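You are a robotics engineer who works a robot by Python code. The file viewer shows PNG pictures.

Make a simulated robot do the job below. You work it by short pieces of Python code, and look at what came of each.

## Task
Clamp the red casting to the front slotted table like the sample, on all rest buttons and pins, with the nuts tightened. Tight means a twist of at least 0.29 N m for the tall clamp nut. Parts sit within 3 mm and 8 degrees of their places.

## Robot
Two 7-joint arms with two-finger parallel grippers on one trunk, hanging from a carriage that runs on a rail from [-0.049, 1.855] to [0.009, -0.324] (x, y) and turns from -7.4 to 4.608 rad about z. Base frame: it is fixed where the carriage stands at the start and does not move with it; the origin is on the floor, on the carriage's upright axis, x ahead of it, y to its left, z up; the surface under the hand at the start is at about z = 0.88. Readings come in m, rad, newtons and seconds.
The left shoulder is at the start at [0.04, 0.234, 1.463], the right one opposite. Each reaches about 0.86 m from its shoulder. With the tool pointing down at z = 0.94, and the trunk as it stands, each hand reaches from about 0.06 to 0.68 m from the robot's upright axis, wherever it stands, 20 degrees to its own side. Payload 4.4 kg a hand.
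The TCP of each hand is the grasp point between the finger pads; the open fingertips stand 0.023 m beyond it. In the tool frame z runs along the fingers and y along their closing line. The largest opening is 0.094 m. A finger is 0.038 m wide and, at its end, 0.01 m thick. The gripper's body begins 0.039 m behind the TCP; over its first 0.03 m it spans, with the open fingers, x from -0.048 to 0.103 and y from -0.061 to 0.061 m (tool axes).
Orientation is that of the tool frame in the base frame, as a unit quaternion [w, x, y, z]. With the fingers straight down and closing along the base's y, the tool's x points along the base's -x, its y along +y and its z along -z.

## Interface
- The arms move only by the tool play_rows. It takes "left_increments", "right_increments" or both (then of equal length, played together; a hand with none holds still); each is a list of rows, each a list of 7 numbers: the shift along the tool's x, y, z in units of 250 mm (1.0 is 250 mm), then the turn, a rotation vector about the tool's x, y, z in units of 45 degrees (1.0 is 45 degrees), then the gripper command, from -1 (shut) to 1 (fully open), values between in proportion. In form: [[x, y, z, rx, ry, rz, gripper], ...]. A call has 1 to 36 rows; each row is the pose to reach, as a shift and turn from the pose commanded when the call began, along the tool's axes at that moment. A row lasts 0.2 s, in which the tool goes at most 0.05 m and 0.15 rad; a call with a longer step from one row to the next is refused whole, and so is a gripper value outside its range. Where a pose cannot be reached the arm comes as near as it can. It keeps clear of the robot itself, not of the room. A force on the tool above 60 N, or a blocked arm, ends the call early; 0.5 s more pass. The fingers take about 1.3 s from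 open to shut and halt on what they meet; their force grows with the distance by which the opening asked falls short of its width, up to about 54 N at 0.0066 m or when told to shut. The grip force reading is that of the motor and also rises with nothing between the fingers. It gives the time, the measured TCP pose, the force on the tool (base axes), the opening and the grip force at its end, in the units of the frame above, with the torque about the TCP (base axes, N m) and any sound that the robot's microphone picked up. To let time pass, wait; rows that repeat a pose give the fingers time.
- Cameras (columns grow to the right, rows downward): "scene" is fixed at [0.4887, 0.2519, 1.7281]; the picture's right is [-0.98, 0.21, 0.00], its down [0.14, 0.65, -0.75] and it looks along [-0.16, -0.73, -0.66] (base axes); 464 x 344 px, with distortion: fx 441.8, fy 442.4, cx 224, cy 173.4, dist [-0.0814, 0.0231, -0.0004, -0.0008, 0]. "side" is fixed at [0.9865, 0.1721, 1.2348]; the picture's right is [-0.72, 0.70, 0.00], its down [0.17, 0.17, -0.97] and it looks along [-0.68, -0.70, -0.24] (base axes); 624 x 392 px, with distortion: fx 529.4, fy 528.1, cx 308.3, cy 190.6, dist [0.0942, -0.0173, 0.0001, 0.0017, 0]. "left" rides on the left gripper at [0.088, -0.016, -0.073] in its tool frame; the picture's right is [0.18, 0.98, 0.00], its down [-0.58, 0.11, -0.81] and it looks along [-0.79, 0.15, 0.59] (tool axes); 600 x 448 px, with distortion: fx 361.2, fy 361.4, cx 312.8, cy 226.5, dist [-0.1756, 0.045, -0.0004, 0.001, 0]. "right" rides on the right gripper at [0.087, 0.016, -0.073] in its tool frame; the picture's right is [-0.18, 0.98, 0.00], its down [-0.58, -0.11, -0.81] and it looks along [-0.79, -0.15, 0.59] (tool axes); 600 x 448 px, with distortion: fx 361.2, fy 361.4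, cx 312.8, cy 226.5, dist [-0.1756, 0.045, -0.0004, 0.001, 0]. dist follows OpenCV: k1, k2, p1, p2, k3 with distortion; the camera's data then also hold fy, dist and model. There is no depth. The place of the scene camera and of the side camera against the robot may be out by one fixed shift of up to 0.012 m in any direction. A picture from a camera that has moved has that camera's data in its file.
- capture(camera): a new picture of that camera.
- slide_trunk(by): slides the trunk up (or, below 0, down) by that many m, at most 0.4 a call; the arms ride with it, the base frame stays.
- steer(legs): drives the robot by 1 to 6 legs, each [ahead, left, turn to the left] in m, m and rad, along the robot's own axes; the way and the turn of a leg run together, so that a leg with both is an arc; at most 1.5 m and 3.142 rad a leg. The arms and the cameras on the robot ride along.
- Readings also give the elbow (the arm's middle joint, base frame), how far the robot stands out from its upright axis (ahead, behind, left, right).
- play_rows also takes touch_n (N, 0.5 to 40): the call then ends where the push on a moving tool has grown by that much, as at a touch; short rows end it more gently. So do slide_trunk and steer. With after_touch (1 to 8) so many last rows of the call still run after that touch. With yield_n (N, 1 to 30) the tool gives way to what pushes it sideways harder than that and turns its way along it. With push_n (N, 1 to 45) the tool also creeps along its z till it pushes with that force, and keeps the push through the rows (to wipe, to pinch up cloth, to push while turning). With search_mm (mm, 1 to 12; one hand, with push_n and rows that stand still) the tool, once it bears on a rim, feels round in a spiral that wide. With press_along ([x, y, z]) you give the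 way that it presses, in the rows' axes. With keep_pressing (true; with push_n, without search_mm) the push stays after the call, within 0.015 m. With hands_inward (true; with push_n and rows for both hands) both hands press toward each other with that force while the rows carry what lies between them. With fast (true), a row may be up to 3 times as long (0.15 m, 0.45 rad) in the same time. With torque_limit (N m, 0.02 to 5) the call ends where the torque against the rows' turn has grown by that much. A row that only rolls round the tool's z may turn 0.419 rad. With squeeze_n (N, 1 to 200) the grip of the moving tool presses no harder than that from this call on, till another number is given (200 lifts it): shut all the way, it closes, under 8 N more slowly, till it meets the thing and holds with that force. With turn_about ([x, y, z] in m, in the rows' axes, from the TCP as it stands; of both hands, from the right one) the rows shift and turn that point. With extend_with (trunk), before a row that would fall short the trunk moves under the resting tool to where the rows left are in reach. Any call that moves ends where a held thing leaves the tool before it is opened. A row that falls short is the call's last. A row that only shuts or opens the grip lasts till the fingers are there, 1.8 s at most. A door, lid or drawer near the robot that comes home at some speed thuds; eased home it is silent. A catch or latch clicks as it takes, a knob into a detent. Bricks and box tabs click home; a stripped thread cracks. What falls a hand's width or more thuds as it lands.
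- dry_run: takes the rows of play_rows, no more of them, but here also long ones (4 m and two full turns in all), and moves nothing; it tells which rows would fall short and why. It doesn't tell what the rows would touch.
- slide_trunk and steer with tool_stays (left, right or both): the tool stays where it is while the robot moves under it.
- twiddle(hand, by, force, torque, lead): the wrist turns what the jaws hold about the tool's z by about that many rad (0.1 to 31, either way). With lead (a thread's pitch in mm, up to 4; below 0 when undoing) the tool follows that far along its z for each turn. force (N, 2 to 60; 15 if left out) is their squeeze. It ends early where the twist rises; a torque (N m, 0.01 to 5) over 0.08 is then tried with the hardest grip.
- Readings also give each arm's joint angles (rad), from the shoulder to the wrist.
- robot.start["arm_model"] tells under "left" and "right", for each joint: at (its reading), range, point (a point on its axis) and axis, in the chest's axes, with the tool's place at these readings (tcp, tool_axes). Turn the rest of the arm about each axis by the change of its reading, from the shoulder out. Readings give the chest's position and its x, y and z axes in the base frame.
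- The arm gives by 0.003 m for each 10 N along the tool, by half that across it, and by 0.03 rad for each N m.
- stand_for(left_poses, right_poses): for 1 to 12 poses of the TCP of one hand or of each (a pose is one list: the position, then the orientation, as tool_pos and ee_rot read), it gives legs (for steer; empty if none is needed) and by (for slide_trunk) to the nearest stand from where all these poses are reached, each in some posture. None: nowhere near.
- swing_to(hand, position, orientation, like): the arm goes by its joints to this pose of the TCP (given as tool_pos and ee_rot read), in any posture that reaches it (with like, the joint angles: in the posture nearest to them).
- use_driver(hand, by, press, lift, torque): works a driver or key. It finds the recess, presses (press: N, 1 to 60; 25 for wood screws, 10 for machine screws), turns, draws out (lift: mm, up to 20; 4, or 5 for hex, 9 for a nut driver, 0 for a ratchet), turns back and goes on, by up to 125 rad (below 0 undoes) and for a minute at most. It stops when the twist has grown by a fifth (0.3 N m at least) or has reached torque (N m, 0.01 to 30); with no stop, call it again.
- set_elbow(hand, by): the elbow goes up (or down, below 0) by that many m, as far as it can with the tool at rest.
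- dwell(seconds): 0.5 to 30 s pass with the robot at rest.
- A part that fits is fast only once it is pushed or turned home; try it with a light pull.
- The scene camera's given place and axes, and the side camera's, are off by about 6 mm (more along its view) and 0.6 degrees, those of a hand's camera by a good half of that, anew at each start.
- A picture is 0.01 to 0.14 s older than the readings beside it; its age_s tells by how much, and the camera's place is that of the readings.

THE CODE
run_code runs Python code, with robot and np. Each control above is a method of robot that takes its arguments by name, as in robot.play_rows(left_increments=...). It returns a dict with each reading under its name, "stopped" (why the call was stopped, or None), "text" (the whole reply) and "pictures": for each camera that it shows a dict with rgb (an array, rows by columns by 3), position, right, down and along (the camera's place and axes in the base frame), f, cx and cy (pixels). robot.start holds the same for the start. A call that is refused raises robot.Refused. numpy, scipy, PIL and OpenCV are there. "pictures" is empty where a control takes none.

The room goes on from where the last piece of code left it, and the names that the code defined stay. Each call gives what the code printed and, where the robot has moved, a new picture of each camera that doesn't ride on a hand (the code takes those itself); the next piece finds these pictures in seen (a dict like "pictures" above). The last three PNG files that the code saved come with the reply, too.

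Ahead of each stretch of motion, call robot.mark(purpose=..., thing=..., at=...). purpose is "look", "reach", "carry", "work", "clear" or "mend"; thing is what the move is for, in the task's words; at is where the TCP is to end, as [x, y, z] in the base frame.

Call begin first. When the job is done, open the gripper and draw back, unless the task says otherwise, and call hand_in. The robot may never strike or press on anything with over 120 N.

Request:
begin()

```text
The code runs in /workdir/runs/start0.
time: 0.0
left_tool_pos: [0.4476, -0.0433, 1.1613]
left_ee_rot: [-0.001, -0.001, 1.0, 0.001]
left_contact_force: [0.0, 0.4, 0.0]
left_wrist_torque: [0.04, 0.01, -0.02]
left_finger_gap: 0.0941
left_grip_force: 0.0
left_joint angles: [1.262, 0.201, -1.597, 1.691, 1.258, -1.522, 1.504]
left_elbow: [0.3978, 0.2748, 1.3488]
right_tool_pos: [0.3605, -0.5345, 1.1594]
right_ee_rot: [0.0, -0.001, 1.0, -0.001]
right_contact_force: [0.6, 0.0, 0.4]
right_wrist_torque: [0.0, 0.01, -0.04]
right_finger_gap: 0.0937
right_grip_force: 0.0
right_joint angles: [-0.326, 1.492, -0.019, 1.888, 1.384, -1.267, 0.333]
right_elbow: [0.057, -0.6055, 1.424]
trunk travel left (down, up): [-0.6, 0.17]
robot x, y, heading: [0.001, 0.0005, 0.0]
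stands out: [0.496, 0.094, 0.333, 0.674]
chest position: [0.0001, 0.0001, 1.4627]
chest axes: [[1.0, 0.0, 0.0], [0.0, 1.0, 0.0], [0.0, 0.0, 1.0]]
at 0 s; pictures: scene, side
```

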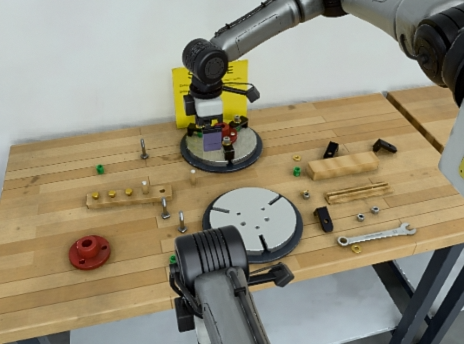

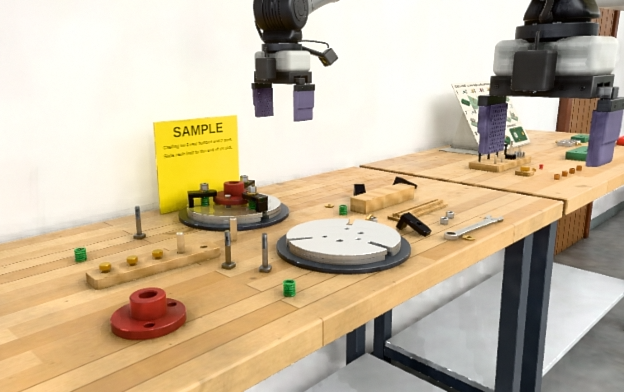

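```python
import cv2, os, pickle
from PIL import Image
print(robot.start.keys())
P={}
for c in ['scene','side','left','right']:
    r=robot.capture(camera=c)
    P[c]=r['pictures'][c]
    print(c,{k:v for k,v in P[c].items() if k!='rgb'})
def save(name,rgb,s=1,box=None):
    im=rgb if box is None else rgb[box[1]:box[3],box[0]:box[2]]
    if s!=1: im=cv2.resize(im,None,fx=s,fy=s,interpolation=cv2.INTER_CUBIC)
    Image.fromarray(im).save(name)
save('scene0.png',P['scene']['rgb'],3)
save('left0.png',P['left']['rgb'],2)
save('right0.png',P['right']['rgb'],2)
print(robot.start['arm_model'])
print(os.getcwd())
```

```text
dict_keys(['stopped', 'text', 'time', 'left_tool_pos', 'left_ee_rot', 'left_contact_force', 'left_wrist_torque', 'left_finger_gap', 'left_grip_force', 'left_joint angles', 'left_elbow', 'right_tool_pos', 'right_ee_rot', 'right_contact_force', 'right_wrist_torque', 'right_finger_gap', 'right_grip_force', 'right_joint angles', 'right_elbow', 'trunk travel left (down, up)', 'robot x, y, heading', 'stands out', 'chest position', 'chest axes', 'pictures', 'arm_model'])
scene {'position': array([0.4887, 0.2519, 1.7281]), 'right': array([-0.9775,  0.2111,  0.    ]), 'down': array([ 0.1393,  0.6452, -0.7512]), 'along': array([-0.1586, -0.7342, -0.6601]), 'f': 441.8, 'cx': 224.0, 'cy': 173.4, 'fy': 442.4, 'dist': array([-0.0814,  0.0231, -0.0004, -0.0008,  0.    ]), 'model': 'radial', 'age_s': 0.053}
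side {'position': array([0.9865, 0.1721, 1.2348]), 'right': array([-0.7181,  0.6959,  0.    ]), 'down': array([ 0.1673,  0.1727, -0.9707]), 'along': array([-0.6755, -0.697 , -0.2404]), 'f': 529.4, 'cx': 308.3, 'cy': 190.6, 'fy': 528.1, 'dist': array([ 0.0942, -0.0173,  0.0001,  0.0017,  0.    ]), 'model': 'radial', 'age_s': 0.087}
left {'position': array([ 0.3608, -0.06  ,  1.2345]), 'right': array([-0.1852,  0.9827,  0.001 ]), 'down': array([0.5815, 0.1087, 0.8062]), 'along': array([ 0.7922,  0.1499, -0.5915]), 'f': 361.2, 'cx': 312.8, 'cy': 226.5, 'fy': 361.4, 'dist': array([-0.1756,  0.045 , -0.0004,  0.001 ,  0.    ]), 'model': 'radial', 'age_s': 0.046}
right {'position': array([ 0.2729, -0.5183,  1.2332]), 'right': array([ 1.847e-01,  9.828e-01, -2.000e-04]), 'down': array([ 0.581 , -0.109 ,  0.8066]), 'along': array([ 0.7926, -0.1491, -0.5912]), 'f': 361.2, 'cx': 312.8, 'cy': 226.5, 'fy': 361.4, 'dist': array([-0.1756,  0.045 , -0.0004,  0.001 ,  0.    ]), 'model': 'radial', 'age_s': 0.037}
{'left': {'at': [1.26117, 0.20001, -1.59715, 1.69175, 1.25856, -1.5221, 1.50465], 'range': [[-1.15192, 2.96706], [-0.40143, 2.56563], [-2.56563, 2.56563], [0.03491, 2.51327], [-2.86234, 2.86234], [-2.00713, 2.00713], [-3.00197, 3.00197]], 'point': [[0.04, 0.1614, 0.0], [0.04, 0.2344, 0.0], [0.1449, 0.2567, -0.0335], [0.3953, 0.2781, -0.1145], [0.4319, 0.1768, -0.1292], [0.4468, -0.0438, -0.14], [0.4468, -0.0438, -0.195]], 'axis': [[0.0, -1.0, 0.0], [0.3046, 0.0, 0.9525], [-0.9335, -0.1987, 0.2986], [-0.3095, 0.0258, -0.9505], [-0.0672, 0.9965, 0.049], [-0.9977, -0.0673, 0.0], [0.0, -0.0003, 1.0]], 'slides': [False, False, False, False, False, False, False], 'tcp': [0.4468, -0.0437, -0.302], 'tool_axes': [[-1.0, -0.0011, 0.0], [-0.0011, 1.0, 0.0003], [0.0, 0.0003, -1.0]]}, 'right':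 {'at': [-0.32673, 1.49173, -0.01937, 1.8888, 1.38405, -1.26763, 0.33336], 'range': [[-1.15192, 2.96706], [-0.40143, 2.56563], [-2.56563, 2.56563], [0.03491, 2.51327], [-2.86234, 2.86234], [-2.00713, 2.00713], [-3.00197, 3.00197]], 'point': [[0.04, -0.1614, 0.0], [0.04, -0.2343, 0.0], [0.0372, -0.3463, -0.0084], [0.0599, -0.6076, -0.0386], [0.1623, -0.6046, -0.0752], [0.3618, -0.5353, -0.1414], [0.3618, -0.5353, -0.1964]], 'axis': [[0.0, -1.0, 0.0], [-0.9471, 0.0, 0.321], [-0.0253, -0.9969, -0.0748], [0.3382, -0.0789, 0.9378], [0.9015, 0.3131, -0.2988], [0.3282, -0.9446, 0.0002], [-0.0001, -0.0002, -1.0]], 'slides': [False, False, False, False, False, False, False], 'tcp': [0.3618, -0.5353, -0.3034], 'tool_axes': [[-1.0, -0.0011, 0.0001], [-0.0011, 1.0, -0.0002], [-0.0001, -0.0002, -1.0]]}}
/workdir/runs/start0
at 0 s; pictures: scene0.png, left0.png, right0.png
```

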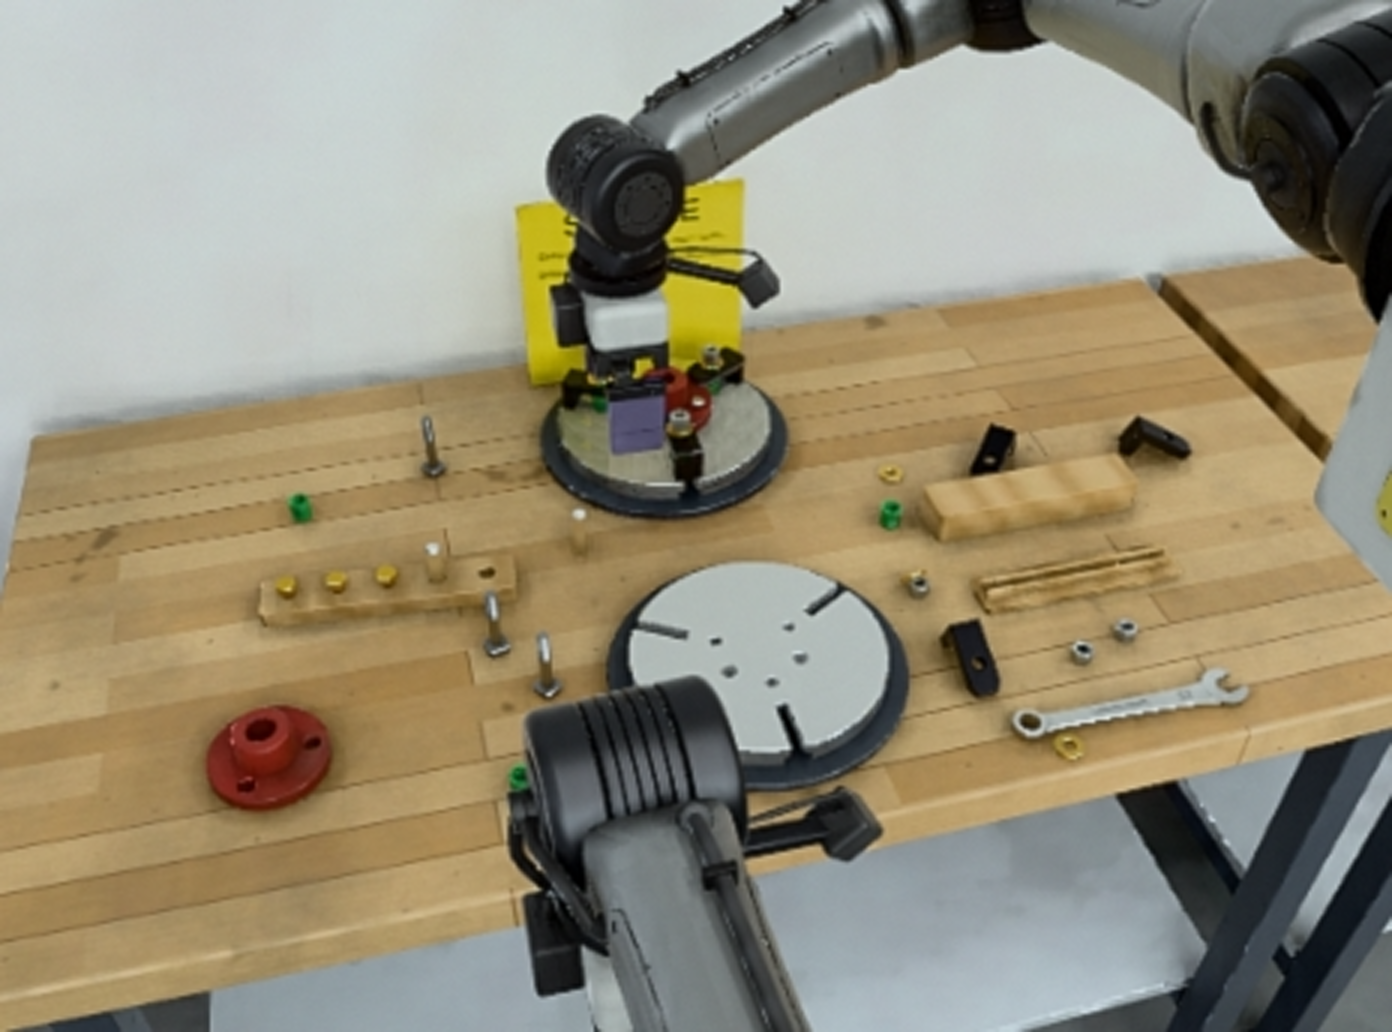

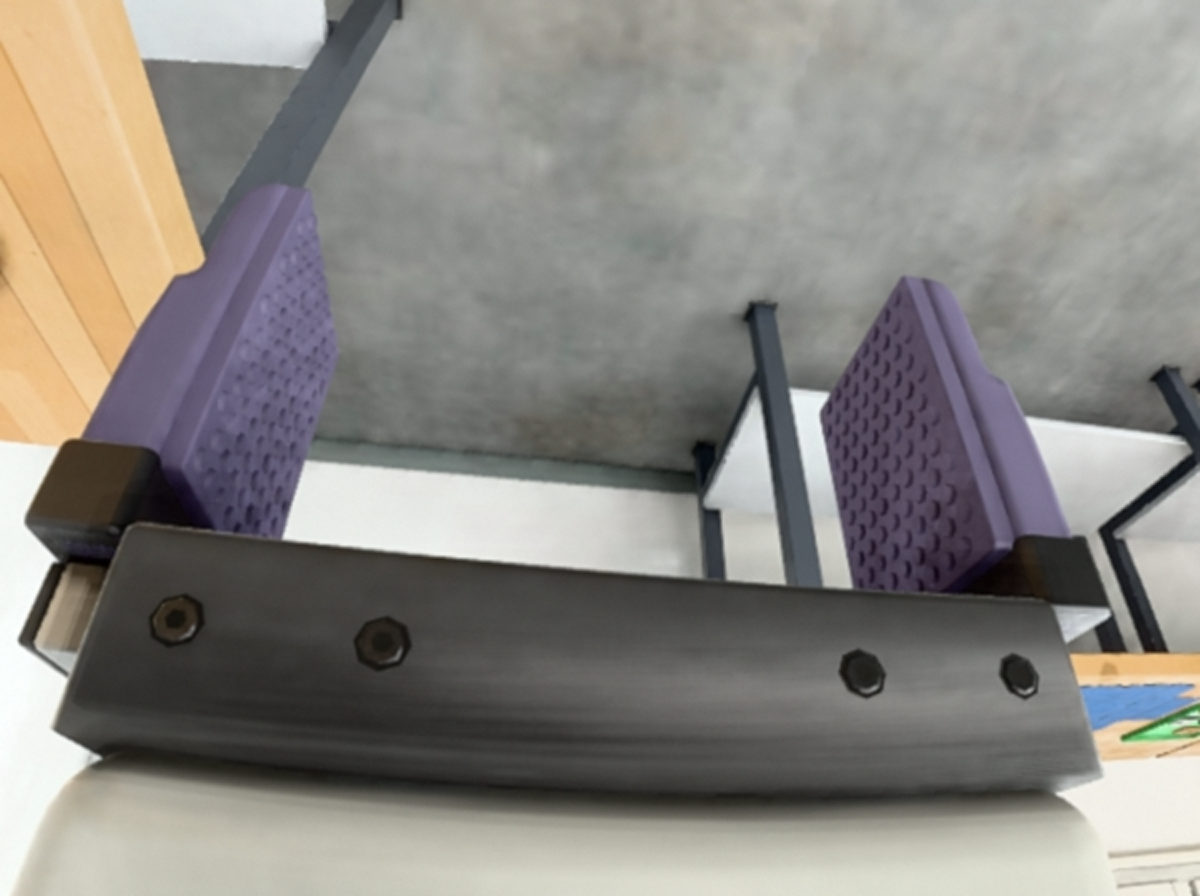

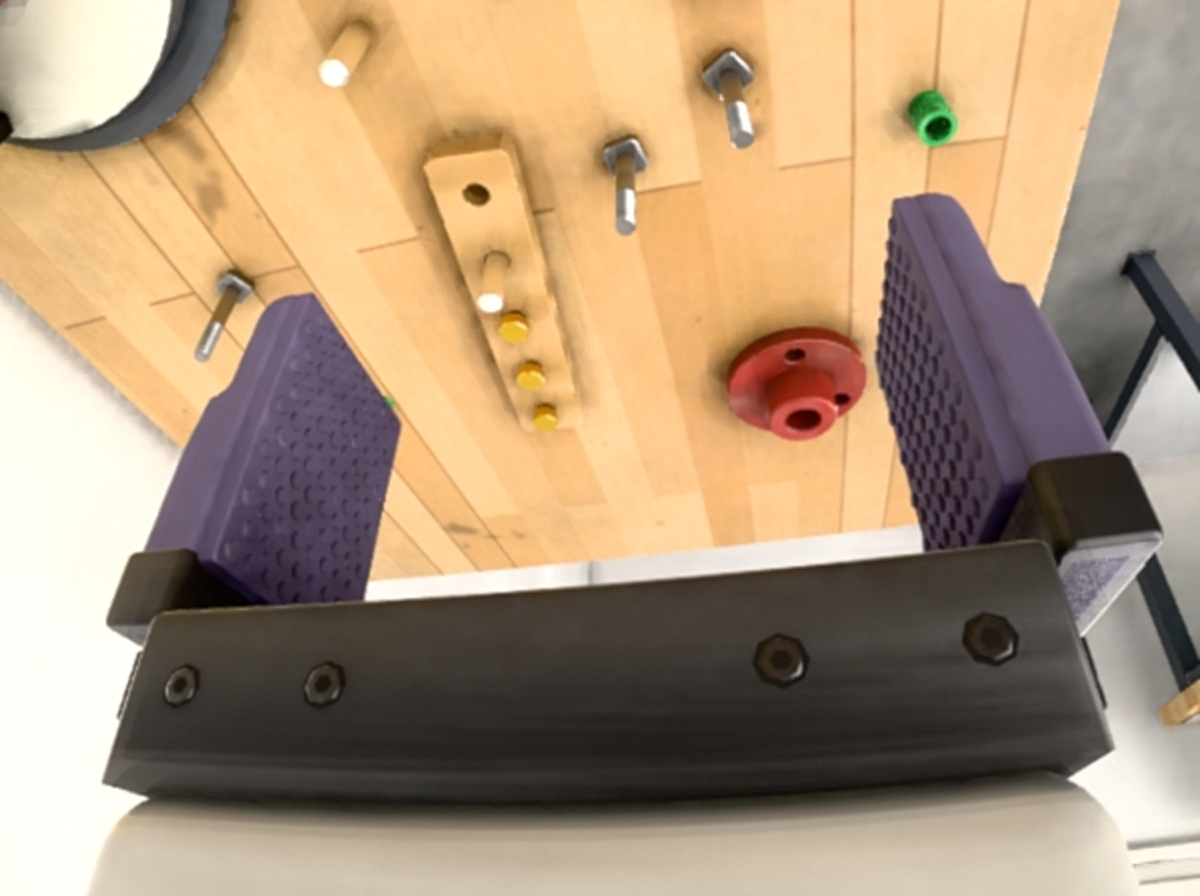

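```python
def multi(c,n=6):
    a=[robot.capture(camera=c)['pictures'][c] for i in range(n)]
    p=dict(a[-1]); p['rgb']=np.mean([x['rgb'].astype(np.float32) for x in a],0).round().astype(np.uint8); return p
P['side']=multi('side',8); P['scene']=multi('scene',8); P['right']=multi('right',4)
save('a.png',P['side']['rgb'],8,(145,110,305,240))
save('b.png',P['side']['rgb'],5,(260,160,520,310))
save('c.png',P['side']['rgb'],5,(60,190,320,350))
```

```text
at 0 s; pictures: a.png, b.png, c.png
```

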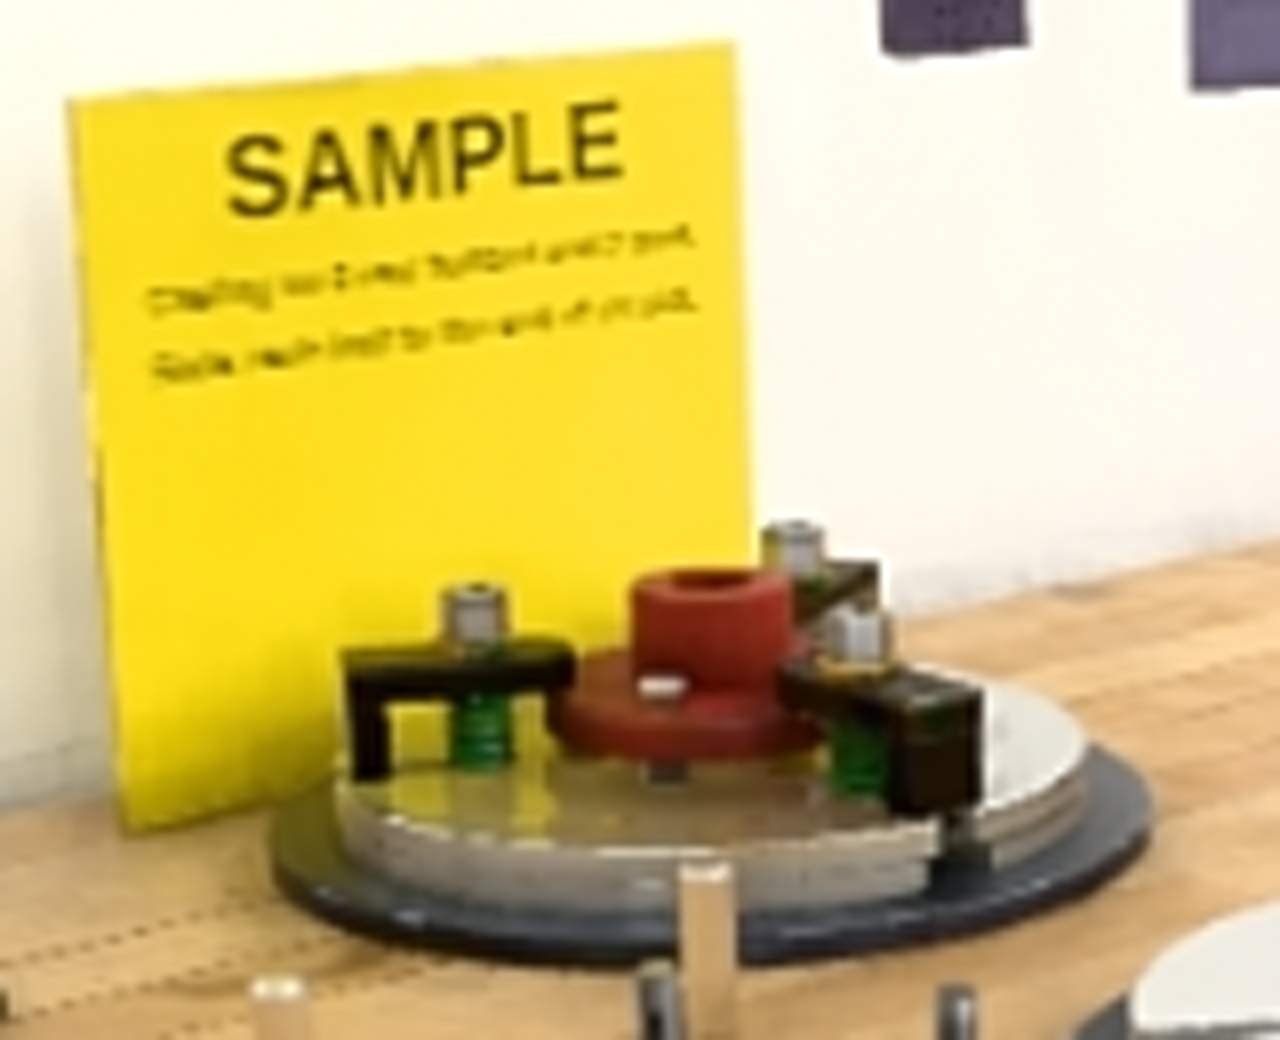

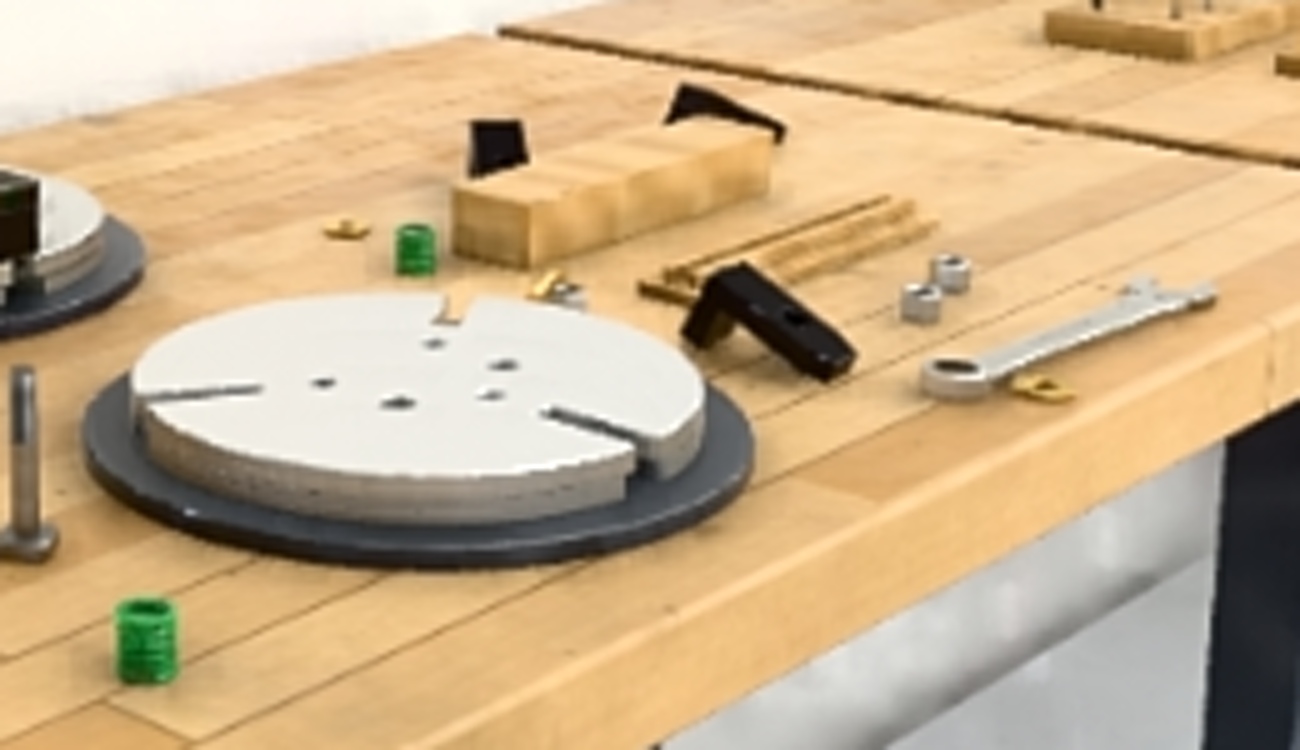

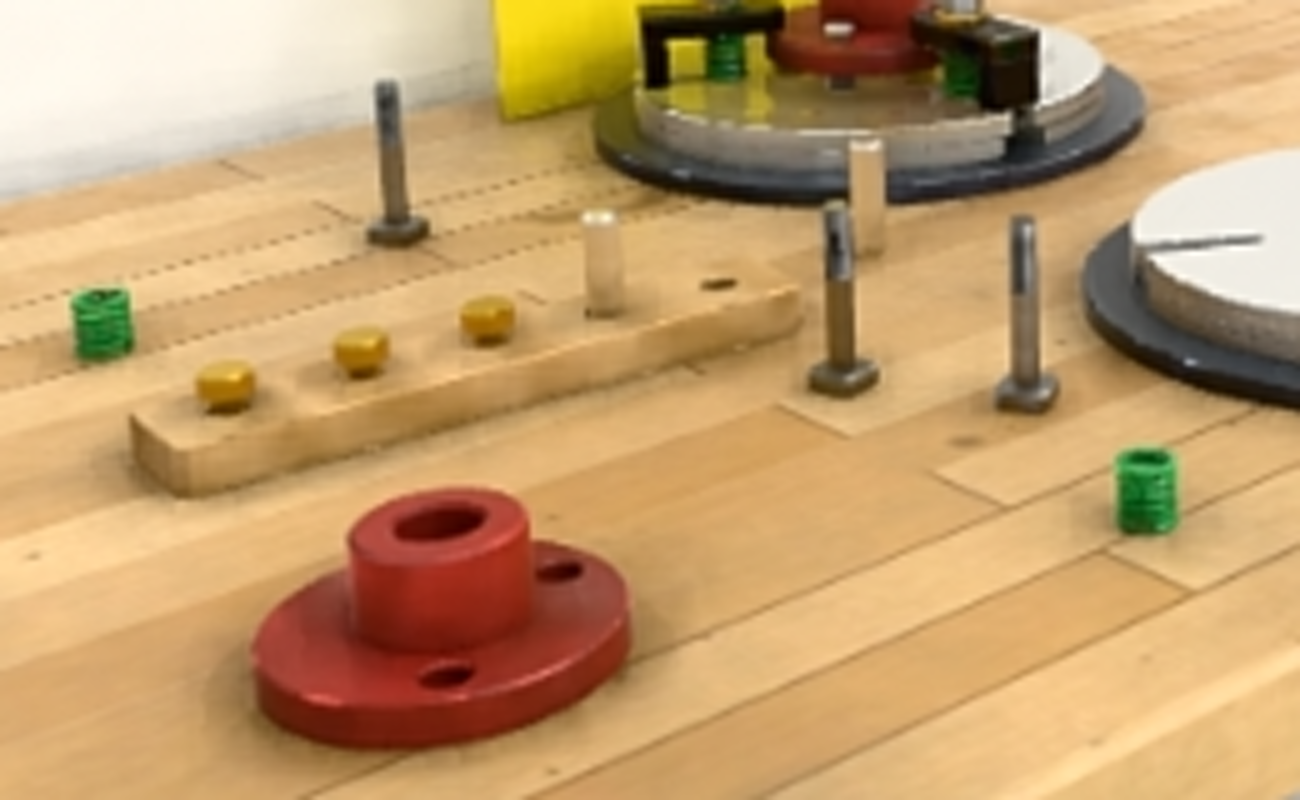

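```python
from scipy.spatial.transform import Rotation as Rot
from scipy.optimize import least_squares
np.set_printoptions(precision=4,suppress=True,linewidth=160)
def KD(p): return np.array([[p['f'],0,p['cx']],[0,p.get('fy',p['f']),p['cy']],[0,0,1.]]),np.array(p['dist'],float)
def CR(p):
    M=np.array([p['right'],p['down'],p['along']],float)
    u,s,vt=np.linalg.svd(M); return u@vt
def ray(p,uv):
    K,D=KD(p)
    x=cv2.undistortPointsIter(np.array(uv,float).reshape(-1,1,2),K,D,None,None,(3,50,1e-10)).reshape(-1,2)
    d=np.c_[x,np.ones(len(x))]@CR(p); d/=np.linalg.norm(d,axis=1)[:,None]
    return d if np.ndim(uv)>1 else d[0]
def onz(p,uv,z):
    d=ray(p,uv); o=np.array(p['position'])
    if d.ndim==1: return o+d*(z-o[2])/d[2]
    return o+d*((z-o[2])/d[:,2])[:,None]
def proj(p,X):
    K,D=KD(p); X=np.array(X,float); one=X.ndim==1
    Y=(X.reshape(-1,3)-p['position'])@CR(p).T
    x=Y[:,0]/Y[:,2];y=Y[:,1]/Y[:,2];r2=x*x+y*y
    k=1+D[0]*r2+D[1]*r2*r2+D[4]*r2**3
    xd=x*k+2*D[2]*x*y+D[3]*(r2+2*x*x); yd=y*k+D[2]*(r2+2*y*y)+2*D[3]*x*y
    o=np.c_[K[0,0]*xd+K[0,2],K[1,1]*yd+K[1,2]]
    return o[0] if one else o
def tri(obs):
    A=np.zeros((3,3));b=np.zeros(3)
    for p,uv in obs:
        d=ray(p,uv);M=np.eye(3)-np.outer(d,d);A+=M;b+=M@p['position']
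    X=np.linalg.solve(A,b)
    return X,[np.round(proj(p,X)-uv,1) for p,uv in obs]
def sc(x,y): return (P['scene'],((x+.5)/3-.5,(y+.5)/3-.5))
def sb(x,y): return (P['side'],(260+(x+.5)/5-.5,160+(y+.5)/5-.5))
def sd(x,y): return (P['side'],(60+(x+.5)/5-.5,190+(y+.5)/5-.5))
def sa(x,y): return (P['side'],(145+(x+.5)/8-.5,110+(y+.5)/8-.5))
def rr(x,y): return (P['right'],((x+.5)/2-.5,(y+.5)/2-.5))
L={'btn1':[sc(287,584),sd(226,374),rr(545,421)],'btn2':[sc(336,578),sd(361,339),rr(530,379)],'btn3':[sc(386,573),sd(488,308),rr(513,330)],
'pinA':[sc(433,549),sd(600,216),rr(490,301)],'pinB':[sc(579,515),sd(866,143),rr(334,73)],'rackhole':[sc(486,572),sd(718,284),rr(476,194)],
'bolt1top':[sc(427,419),sd(386,85),rr(202,355)],'bolt2top':[sc(492,596),sd(836,206),rr(626,228)],'bolt3top':[sc(543,637),sd(1022,219),rr(743,140)],
'cast':[sc(261,729),sd(440,521),rr(804,419)],'casth1':[sc(311,743),sd(558,571),rr(795,354)],'casth2':[sc(246,784),sd(446,675),rr(842,399)],
'spr1':[sc(300,500),sd(102,296)],'spr2':[sc(519,772),sd(1147,457),rr(938,127)],'spr3':[sc(891,507),sb(415,230)],
'h_a':[sc(716,641),sb(323,383)],'h_b':[sc(729,671),sb(398,403)],'h_c':[sc(772,682),sb(490,395)],'h_d':[sc(800,657),sb(503,365)],'h_e':[sc(789,627),sb(433,343)],
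'slot1':[sc(686,635),sb(260,388)],'slot2':[sc(784,707),sb(548,411)],'slot3':[sc(810,610),sb(449,320)],
'nut1':[sc(1081,649),sb(921,289)],'nut2':[sc(1125,627),sb(951,260)],'nut3':[sc(919,583),sb(568,289)],'w1':[sc(890,472),sb(347,229)],'w2':[sc(1069,746),sb(1043,387)],
'ring':[sc(1028,719),sb(955,367)],'straphole':[sc(978,662),sb(797,316)],'snut1':[sc(680,416),sa(858,615)],'snut2':[sc(711,350),sa(793,527)]}
for k,v in L.items(): print(k,*tri(v))
save('a.png',P['scene']['rgb'],8,(280,125,430,265))
save('b.png',P['scene']['rgb'],8,(170,105,310,265))
```

```text
btn1 [ 0.6517 -0.6488  0.9094] [array([-1.8,  0.2]), array([ 1.1, -1.7]), array([-0.5, -2.7])]
btn2 [ 0.6074 -0.6466  0.9097] [array([-1.5,  0.3]), array([ 0.7, -1.5]), array([-0.5, -2.5])]
btn3 [ 0.5626 -0.6442  0.9094] [array([-1.3,  0.2]), array([ 0.5, -1.3]), array([-0.4, -2.6])]
pinA [ 0.5181 -0.6413  0.9329] [array([-1.5,  0.2]), array([ 0.9, -1. ]), array([-0.8, -2.5])]
pinB [ 0.3816 -0.67    0.9241] [array([-1.1, -0. ]), array([ 0.4, -0.4]), array([-0.5, -3. ])]
rackhole [ 0.4734 -0.6391  0.8966] [array([-1. ,  0.5]), array([ 0.2, -1.1]), array([-0.8, -2.3])]
bolt1top [ 0.5087 -0.8207  0.9447] [array([-1.3, -0.1]), array([ 0.3, -1.1]), array([-0.1, -3.3])]
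bolt2top [ 0.4745 -0.5572  0.9465] [array([-1.9,  0.1]), array([ 1.2, -1.1]), array([-0.9, -3.6])]
bolt3top [ 0.4385 -0.4997  0.947 ] [array([-1.6,  0.3]), array([ 1.1, -1. ]), array([-1.3, -2.9])]
cast [ 0.6691 -0.4702  0.9218] [array([-1.9,  0.6]), array([ 1.9, -2. ]), array([-1.2, -1.9])]
casth1 [ 0.6343 -0.4721  0.8937] [array([-1.5,  0.6]), array([ 1.4, -1.6]), array([-1.1, -1.5])]
casth2 [ 0.6858 -0.4387  0.8945] [array([-1.8,  1. ]), array([ 1.8, -2.7]), array([-1.4, -1.7])]
spr1 [ 0.6389 -0.7857  0.8936] [array([-0.4, -0.4]), array([0.7, 0.5])]
spr2 [ 0.4725 -0.3997  0.9023] [array([-0.9,  1.2]), array([ 0.8, -1.9]), array([-2.1, -1. ])]
spr3 [ 0.0785 -0.6482  0.896 ] [array([0.2, 0.3]), array([-0.3, -0.3])]
h_a [ 0.287  -0.506   0.9028] [array([0.1, 0.2]), array([-0.2, -0.2])]
h_b [ 0.2846 -0.4693  0.9035] [array([0.2, 0.3]), array([-0.3, -0.2])]
h_c [ 0.2528 -0.4505  0.9034] [array([0.1, 0.1]), array([-0.1, -0.1])]
h_d [ 0.2222 -0.4711  0.9039] [array([0.2, 0.4]), array([-0.5, -0.3])]
h_e [ 0.2217 -0.5077  0.904 ] [array([0.1, 0.2]), array([-0.2, -0.1])]
slot1 [ 0.3107 -0.517   0.9039] [array([0.2, 0.3]), array([-0.3, -0.2])]
slot2 [ 0.2505 -0.4234  0.9029] [array([-0.1, -0.1]), array([0.2, 0.1])]
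slot3 [ 0.1987 -0.5205  0.9063] [array([0.3, 0.4]), array([-0.5, -0.4])]
nut1 [-0.0235 -0.4377  0.8914] [array([0.3, 0.5]), array([-0.6, -0.4])]
nut2 [-0.0735 -0.4534  0.8916] [array([0.4, 0.6]), array([-0.7, -0.4])]
nut3 [ 0.0855 -0.5488  0.8895] [array([0.2, 0.3]), array([-0.3, -0.2])]
w1 [ 0.0523 -0.7188  0.8778] [array([0.4, 0.5]), array([-0.6, -0.4])]
w2 [ 0.0257 -0.3495  0.8788] [array([0.3, 0.5]), array([-0.6, -0.4])]
ring [ 0.0519 -0.3757  0.8878] [array([0.6, 0.9]), array([-1.2, -0.7])]
straphole [ 0.0749 -0.4357  0.9004] [array([0.3, 0.5]), array([-0.6, -0.4])]
snut1 [ 0.2635 -0.7585  0.9544] [array([0., 0.]), array([-0., -0.])]
snut2 [ 0.2079 -0.8615  0.9556] [array([0., 0.]), array([-0., -0.])]
at 0 s; pictures: a.png, b.png
```

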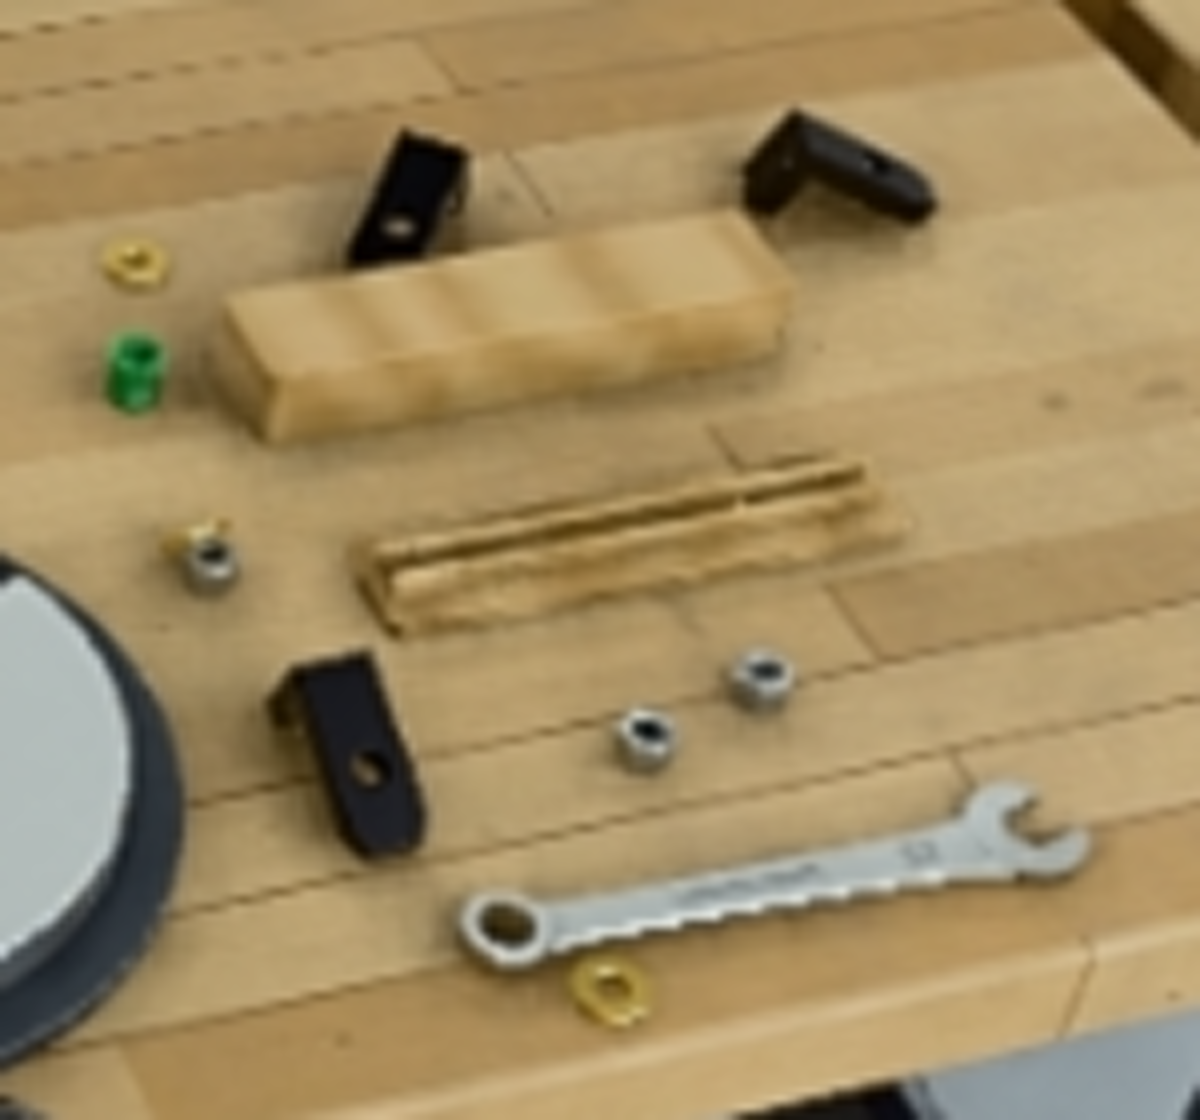

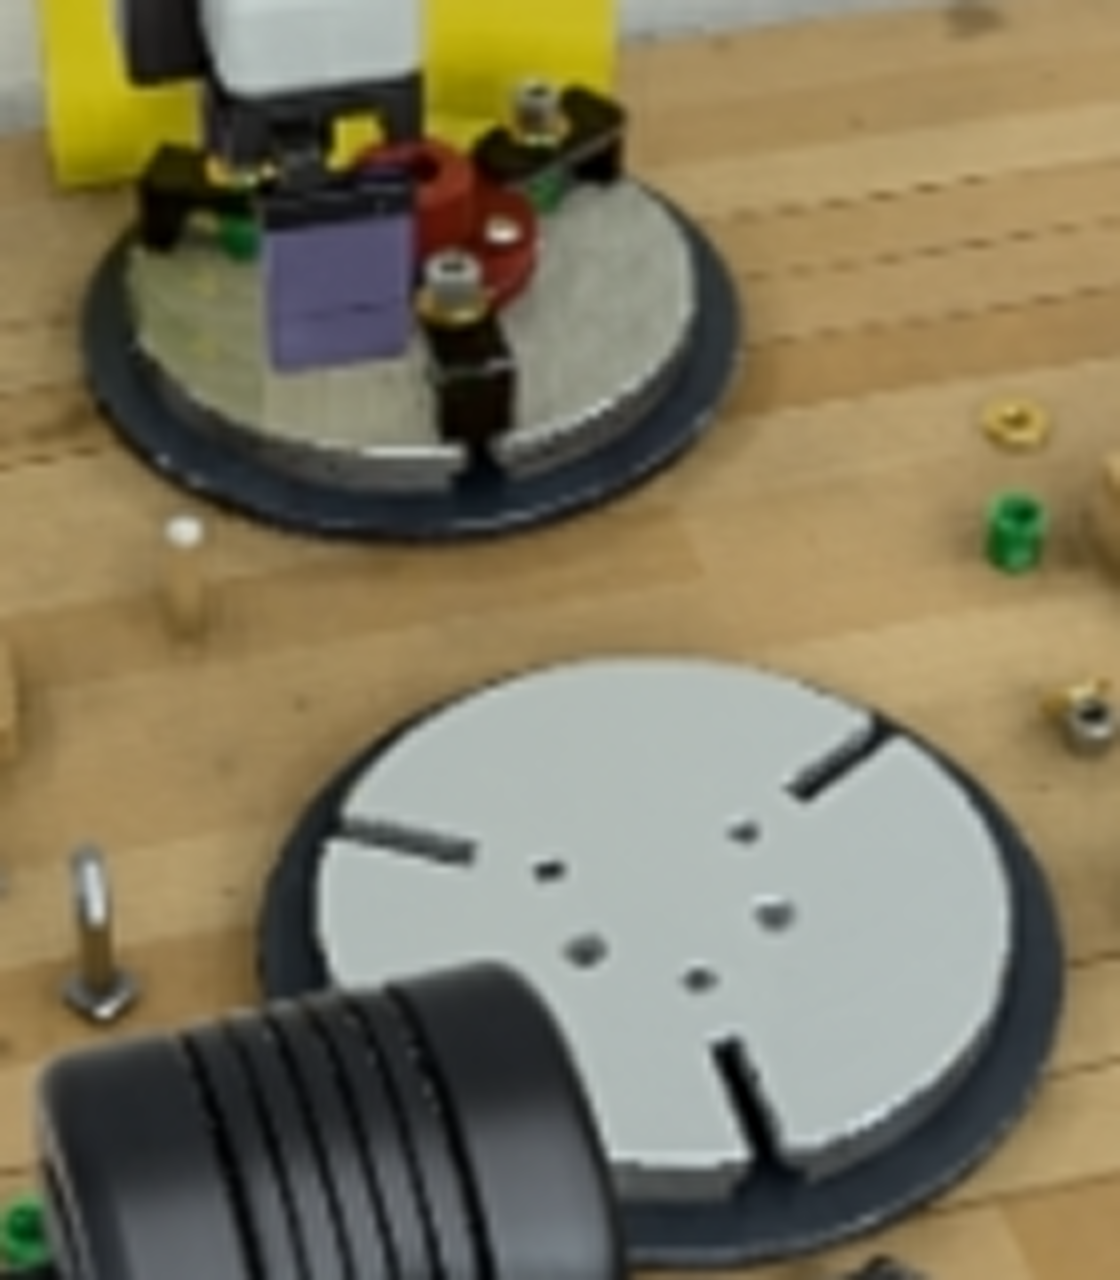

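```python
AM=robot.start['arm_model']
def fk(h,q,full=False):
    m=AM[h];R=np.eye(3);t=np.zeros(3);pts=[]
    for i in range(7):
        a=np.array(m['axis'][i]);a=a/np.linalg.norm(a);p=np.array(m['point'][i])
        pts.append(R@p+t)
        Ri=Rot.from_rotvec(a*(q[i]-m['at'][i])).as_matrix()
        t=t+R@(p-Ri@p);R=R@Ri
    T=np.array(m['tool_axes']).T
    if full: return R@np.array(m['tcp'])+t,R@T,np.array(pts)
    return R@np.array(m['tcp'])+t,R@T
def Rdown(yaw):  # yaw: direction in which the hand camera looks (tool -x), base frame, degrees
    a=np.radians(yaw);c,s=np.cos(a),np.sin(a)
    return np.array([[-c,-s,0],[-s,c,0],[0,0,-1.]])
def q2R(q): return Rot.from_quat([q[1],q[2],q[3],q[0]]).as_matrix()
def R2q(R):
    x=Rot.from_matrix(R).as_quat();return [float(x[3]),float(x[0]),float(x[1]),float(x[2])]
def ik(h,pos,R,stand,q0=None,w=0.003):
    x,y,hd,z=stand;C=Rot.from_euler('z',hd).as_matrix()
    p=C.T@(np.array(pos)-[x,y,z]);Rr=C.T@R
    rg=np.array(AM[h]['range']);q0=np.array(AM[h]['at'] if q0 is None else q0)
    def f(q):
        a,b=fk(h,q);return np.r_[a-p,0.2*Rot.from_matrix(b@Rr.T).as_rotvec(),w*(q-q0)*[1,1,1,1,1,1,.1]]
    s=least_squares(f,np.clip(q0,rg[:,0]+.06,rg[:,1]-.06),bounds=(rg[:,0]+.05,rg[:,1]-.05))
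    return s.x,np.linalg.norm(s.fun[:6])
tl={'btn1':(.652,-.649,.93),'cast':(.669,-.47,.93),'spr1':(.639,-.786,.91),'bolt1':(.509,-.82,.95),'pinB':(.382,-.67,.93),'spr2':(.472,-.4,.91),'fix':(.254,-.488,.93),'fixhi':(.254,-.488,1.06),'slot2':(.247,-.36,.96),'spr3':(.078,-.648,.91)}
tr={'fix1':(.315,-.52,.97),'fix2':(.25,-.42,.97),'fixhi':(.315,-.52,1.05),'strapB':(-.05,-.72,.92),'strapC':(-.2,-.7,.92),'w1':(.052,-.719,.9),'w2':(.026,-.35,.9),'nut2':(-.07,-.453,.91)}
print(onz(*sc(992,459),.9),onz(*sc(1166,436),.9))
for stand in [(0.007,-.25,-1.4,1.4627),(0.007,-.25,-1.2,1.36),(0.007,-.25,-1.4,1.36),(0.005,-.2,-1.3,1.3),(0.009,-.32,-1.3,1.4)]:
    print(stand)
    for h,T in(('left',tl),('right',tr)):
        s=''
        for k,p in T.items():
            q,e=ik(h,p,Rdown(np.degrees(stand[2])),stand)
            s+=f' {k}:{e*1000:.0f}/{q[3]:.2f}/{q[5]:.2f}'
        print('  ',h,s)
```

```text
[-0.0438 -0.6939  0.9   ] [-0.237  -0.6918  0.9   ]
(0.007, -0.25, -1.4, 1.4627)
   left  btn1:0/0.69/-0.96 cast:0/1.25/-0.64 spr1:58/0.18/-0.87 bolt1:14/0.19/-1.03 pinB:0/1.40/-1.00 spr2:0/1.84/-0.65 fix:0/1.97/-1.09 fixhi:0/2.32/-1.32 slot2:0/2.26/-1.21 spr3:0/1.37/-1.14
   right  fix1:15/1.04/-1.39 fix2:0/1.39/-1.69 fixhi:7/1.21/-1.55 strapB:0/1.43/-1.48 strapC:0/1.61/-1.41 w1:0/1.16/-1.42 w2:0/1.86/-1.56 nut2:0/1.99/-1.52
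(0.007, -0.25, -1.2, 1.36)
   left  btn1:0/0.85/-1.18 cast:0/1.42/-1.00 spr1:49/0.18/-1.04 bolt1:12/0.19/-1.19 pinB:0/1.49/-1.24 spr2:0/2.05/-0.97 fix:0/2.14/-1.32 fixhi:0/2.39/-1.51 slot2:9/2.46/-1.40 spr3:0/1.50/-1.33
   right  fix1:0/1.39/-1.82 fix2:0/1.73/-1.95 fixhi:0/1.51/-1.96 strapB:0/1.87/-1.68 strapC:0/2.01/-1.49 w1:0/1.66/-1.68 w2:0/2.21/-1.87 nut2:0/2.37/-1.76
(0.007, -0.25, -1.4, 1.36)
   left  btn1:0/1.10/-1.08 cast:0/1.54/-0.81 spr1:18/0.18/-1.11 bolt1:0/0.74/-1.23 pinB:0/1.67/-1.17 spr2:0/2.13/-0.81 fix:0/2.26/-1.28 fixhi:16/2.46/-1.45 slot2:31/2.46/-1.31 spr3:0/1.66/-1.31
   right  fix1:6/1.26/-1.59 fix2:9/1.63/-1.96 fixhi:6/1.39/-1.65 strapB:0/1.71/-1.72 strapC:0/1.89/-1.63 w1:0/1.48/-1.68 w2:0/2.17/-1.88 nut2:0/2.30/-1.82
(0.005, -0.2, -1.3, 1.3)
   left  btn1:0/0.88/-1.27 cast:0/1.49/-1.09 spr1:48/0.18/-1.13 bolt1:15/0.19/-1.27 pinB:0/1.51/-1.32 spr2:0/2.14/-1.06 fix:0/2.20/-1.38 fixhi:0/2.38/-1.57 slot2:33/2.46/-1.40 spr3:0/1.53/-1.40
   right  fix1:0/1.32/-1.87 fix2:0/1.73/-1.96 fixhi:0/1.41/-1.96 strapB:0/1.75/-1.80 strapC:0/1.92/-1.69 w1:0/1.54/-1.77 w2:0/2.32/-1.96 nut2:0/2.42/-1.94
(0.009, -0.32, -1.3, 1.4)
   left  btn1:0/1.16/-1.00 cast:0/1.52/-0.72 spr1:5/0.20/-1.08 bolt1:0/0.94/-1.17 pinB:0/1.73/-1.11 spr2:0/2.07/-0.74 fix:0/2.24/-1.25 fixhi:28/2.46/-1.40 slot2:10/2.46/-1.35 spr3:0/1.70/-1.29
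   right  fix1:0/1.31/-1.75 fix2:0/1.62/-1.89 fixhi:0/1.47/-1.88 strapB:0/1.89/-1.66 strapC:0/2.04/-1.48 w1:0/1.66/-1.65 w2:0/2.06/-1.72 nut2:0/2.27/-1.66
at 0 s; pictures: none, as the robot has not moved
```

```python
tl={'btn1':(.652,-.649,.93),'spr1':(.639,-.786,.91),'spr1hi':(.639,-.786,.96),'bolt1':(.509,-.82,1.0),'fix':(.254,-.488,.93),'fixhi':(.254,-.488,1.02),'slot2':(.247,-.36,.97)}
for stand in [(0.009,-.32,-1.4,1.4627),(0.009,-.32,-1.55,1.4627),(0.009,-.32,-1.3,1.4627),(0.009,-.32,-1.4,1.42),(0.009,-.32,-1.55,1.42),(0.009,-.32,-1.7,1.42),(0.009,-.32,-1.4,1.38),(0.006,-.2,-1.4,1.42)]:
    s=''
    for k,p in tl.items():
        q,e=ik('left',p,Rdown(-70),stand,q0=[.6,.5,-.5,1.7,.5,-1.2,0],w=0.0005)
        s+=f' {k}:{e*1000:.0f}/{q[3]:.2f}/{q[5]:.2f}'
    print(stand,s)
for k,p in tl.items():
    print(k,robot.stand_for(left_poses=[list(p)+R2q(Rdown(-70))])['text'])
print(robot.stand_for(left_poses=[list(p)+R2q(Rdown(-70)) for p in tl.values()]))
```

```text
(0.009, -0.32, -1.4, 1.4627)  btn1:0/1.03/-1.29 spr1:17/0.18/-1.02 spr1hi:0/0.41/-1.23 bolt1:0/1.03/-1.50 fix:0/2.09/-1.39 fixhi:0/2.36/-1.59 slot2:0/2.34/-1.36
(0.009, -0.32, -1.55, 1.4627)  btn1:0/1.13/-1.25 spr1:0/0.20/-1.06 spr1hi:0/0.73/-1.31 bolt1:0/1.20/-1.49 fix:0/2.14/-1.31 fixhi:0/2.41/-1.49 slot2:0/2.35/-1.31
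(0.009, -0.32, -1.3, 1.4627)  btn1:0/0.93/-1.31 spr1:31/0.18/-0.98 spr1hi:10/0.18/-1.12 bolt1:0/0.89/-1.48 fix:0/2.05/-1.44 fixhi:0/2.32/-1.65 slot2:0/2.33/-1.40
(0.009, -0.32, -1.4, 1.42)  btn1:0/1.18/-1.38 spr1:0/0.29/-1.17 spr1hi:0/0.71/-1.40 bolt1:0/1.16/-1.61 fix:0/2.22/-1.48 fixhi:3/2.46/-1.60 slot2:5/2.46/-1.40
(0.009, -0.32, -1.55, 1.42)  btn1:0/1.28/-1.36 spr1:0/0.69/-1.28 spr1hi:0/0.92/-1.42 bolt1:0/1.31/-1.58 fix:0/2.27/-1.39 fixhi:21/2.46/-1.10 slot2:7/2.46/-1.37
(0.009, -0.32, -1.7, 1.42)  btn1:0/1.33/-1.43 spr1:0/0.85/-1.28 spr1hi:0/1.04/-1.39 bolt1:0/1.43/-1.52 fix:0/2.31/-1.29 fixhi:35/2.46/-1.08 slot2:6/2.46/-1.39
(0.009, -0.32, -1.4, 1.38)  btn1:0/1.30/-1.46 spr1:0/0.66/-1.37 spr1hi:0/0.87/-1.51 bolt1:0/1.25/-1.69 fix:0/2.34/-1.57 fixhi:31/2.46/-1.03 slot2:44/2.46/-1.30
(0.006, -0.2, -1.4, 1.42)  btn1:0/0.56/-1.30 spr1:70/0.18/-0.96 spr1hi:52/0.18/-1.08 bolt1:16/0.18/-1.23 fix:0/1.99/-1.58 fixhi:0/2.21/-1.77 slot2:0/2.35/-1.58
btn1 legs: [[0.0073, -0.2739, 0.0], [0.0, 0.0, -1.571]]
by: -0.2
spr1 legs: [[0.0085, -0.3207, 0.0], [0.0, 0.0, -1.571]]
by: -0.3
spr1hi legs: [[0.0085, -0.3207, 0.0], [0.0, 0.0, -1.571]]
by: -0.3
bolt1 legs: [[0.0085, -0.3207, 0.0], [0.0, 0.0, -1.571]]
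by: -0.1
fix legs: [[0.0073, -0.2739, 0.0]]
by: -0.1
fixhi legs: [[0.0063, -0.2348, 0.0]]
by: -0.1
slot2 legs: [[0.0033, -0.124, 0.0]]
by: -0.1
{'stopped': None, 'text': 'legs: None\nby: None', 'legs': None, 'by': None, 'pictures': {}}
at 0 s; pictures: scene, side
```

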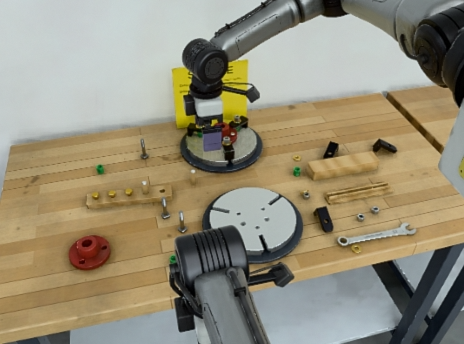

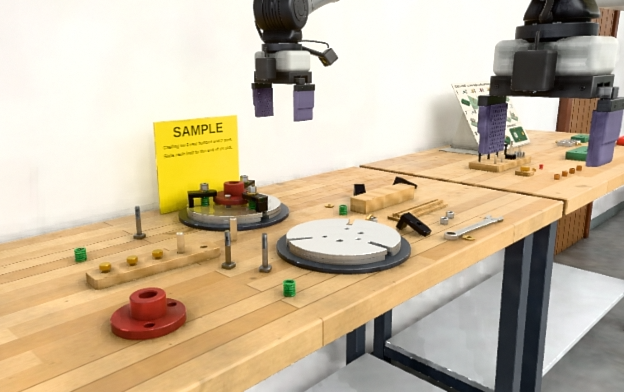

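```python
LOG=[];PIC=[];S={}
def upd(r,quiet=False):
    S.update({k:v for k,v in r.items() if k not in('pictures',)}); LOG.append({k:v for k,v in r.items() if k!='pictures'})
    return r
def show(h,r=None):
    r=r or S
    R=q2R(r[h+'_ee_rot']);yaw=np.degrees(np.arctan2(-R[1,0],-R[0,0]))
    print(f"t={r['time']} stop={r['stopped']} {h} pos={r[h+'_tool_pos']} yaw={yaw:.1f} z={np.round(R[:,2],3)} F={r[h+'_contact_force']} T={r[h+'_wrist_torque']} gap={r[h+'_finger_gap']} gf={r[h+'_grip_force']} q={r[h+'_joint angles']} chest={r['chest position']}")
def snap(c,n=3):
    rs=[robot.capture(camera=c) for i in range(n)]
    p=dict(rs[-1]['pictures'][c]);p['rgb']=np.mean([x['pictures'][c]['rgb'].astype(np.float32) for x in rs],0).round().astype(np.uint8)
    p['cam']=c;p['id']=len(PIC)
    if c in('left','right'):
        p['tp']=np.array(S[c+'_tool_pos']);p['tR']=q2R(S[c+'_ee_rot']);p['gap']=S[c+'_finger_gap']
    PIC.append(p);return p
upd(robot.start)
r=robot.capture(camera='left');print(r.keys())
L0=snap('left');R0=snap('right')
robot.mark(purpose='reach',thing='rest button',at=[0.563,-0.644,0.93])
r=upd(robot.steer(legs=[[0,0,-1.5]]));print(r['text'])
L1=snap('left');R1=snap('right');SC1=snap('scene',6);SD1=snap('side',6)
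save('a.png',L1['rgb'],2);save('b.png',R1['rgb'],2);save('c.png',SC1['rgb'],3)
```

```text
dict_keys(['stopped', 'text', 'taken', 'pictures'])
time: 4.0
left_tool_pos: [-0.0221, -0.4486, 1.1606]
left_ee_rot: [0.0, 0.689, 0.725, 0.0]
left_contact_force: [-0.7, -0.3, 0.1]
left_wrist_torque: [0.01, -0.04, -0.04]
left_finger_gap: 0.0941
left_grip_force: 0.1
left_joint angles: [1.262, 0.199, -1.597, 1.691, 1.258, -1.522, 1.504]
left_elbow: [0.2953, -0.382, 1.3473]
right_tool_pos: [-0.5169, -0.3891, 1.1598]
right_ee_rot: [0.001, 0.689, 0.725, 0.0]
right_contact_force: [0.4, -0.4, 0.5]
right_wrist_torque: [0.01, -0.01, -0.01]
right_finger_gap: 0.0937
right_grip_force: 0.0
right_joint angles: [-0.328, 1.492, -0.019, 1.888, 1.384, -1.267, 0.333]
right_elbow: [-0.6059, -0.0889, 1.4254]
trunk travel left (down, up): [-0.6, 0.17]
robot x, y, heading: [0.0011, -0.0012, -1.522]
stands out: [0.496, 0.094, 0.333, 0.674]
chest position: [0.0001, 0.0001, 1.4627]
chest axes: [[0.0494, -0.9988, 0.0], [0.9988, 0.0494, 0.0], [0.0001, 0.0, 1.0]]
at 4 s; pictures: scene, side, a.png, b.png, c.png
```

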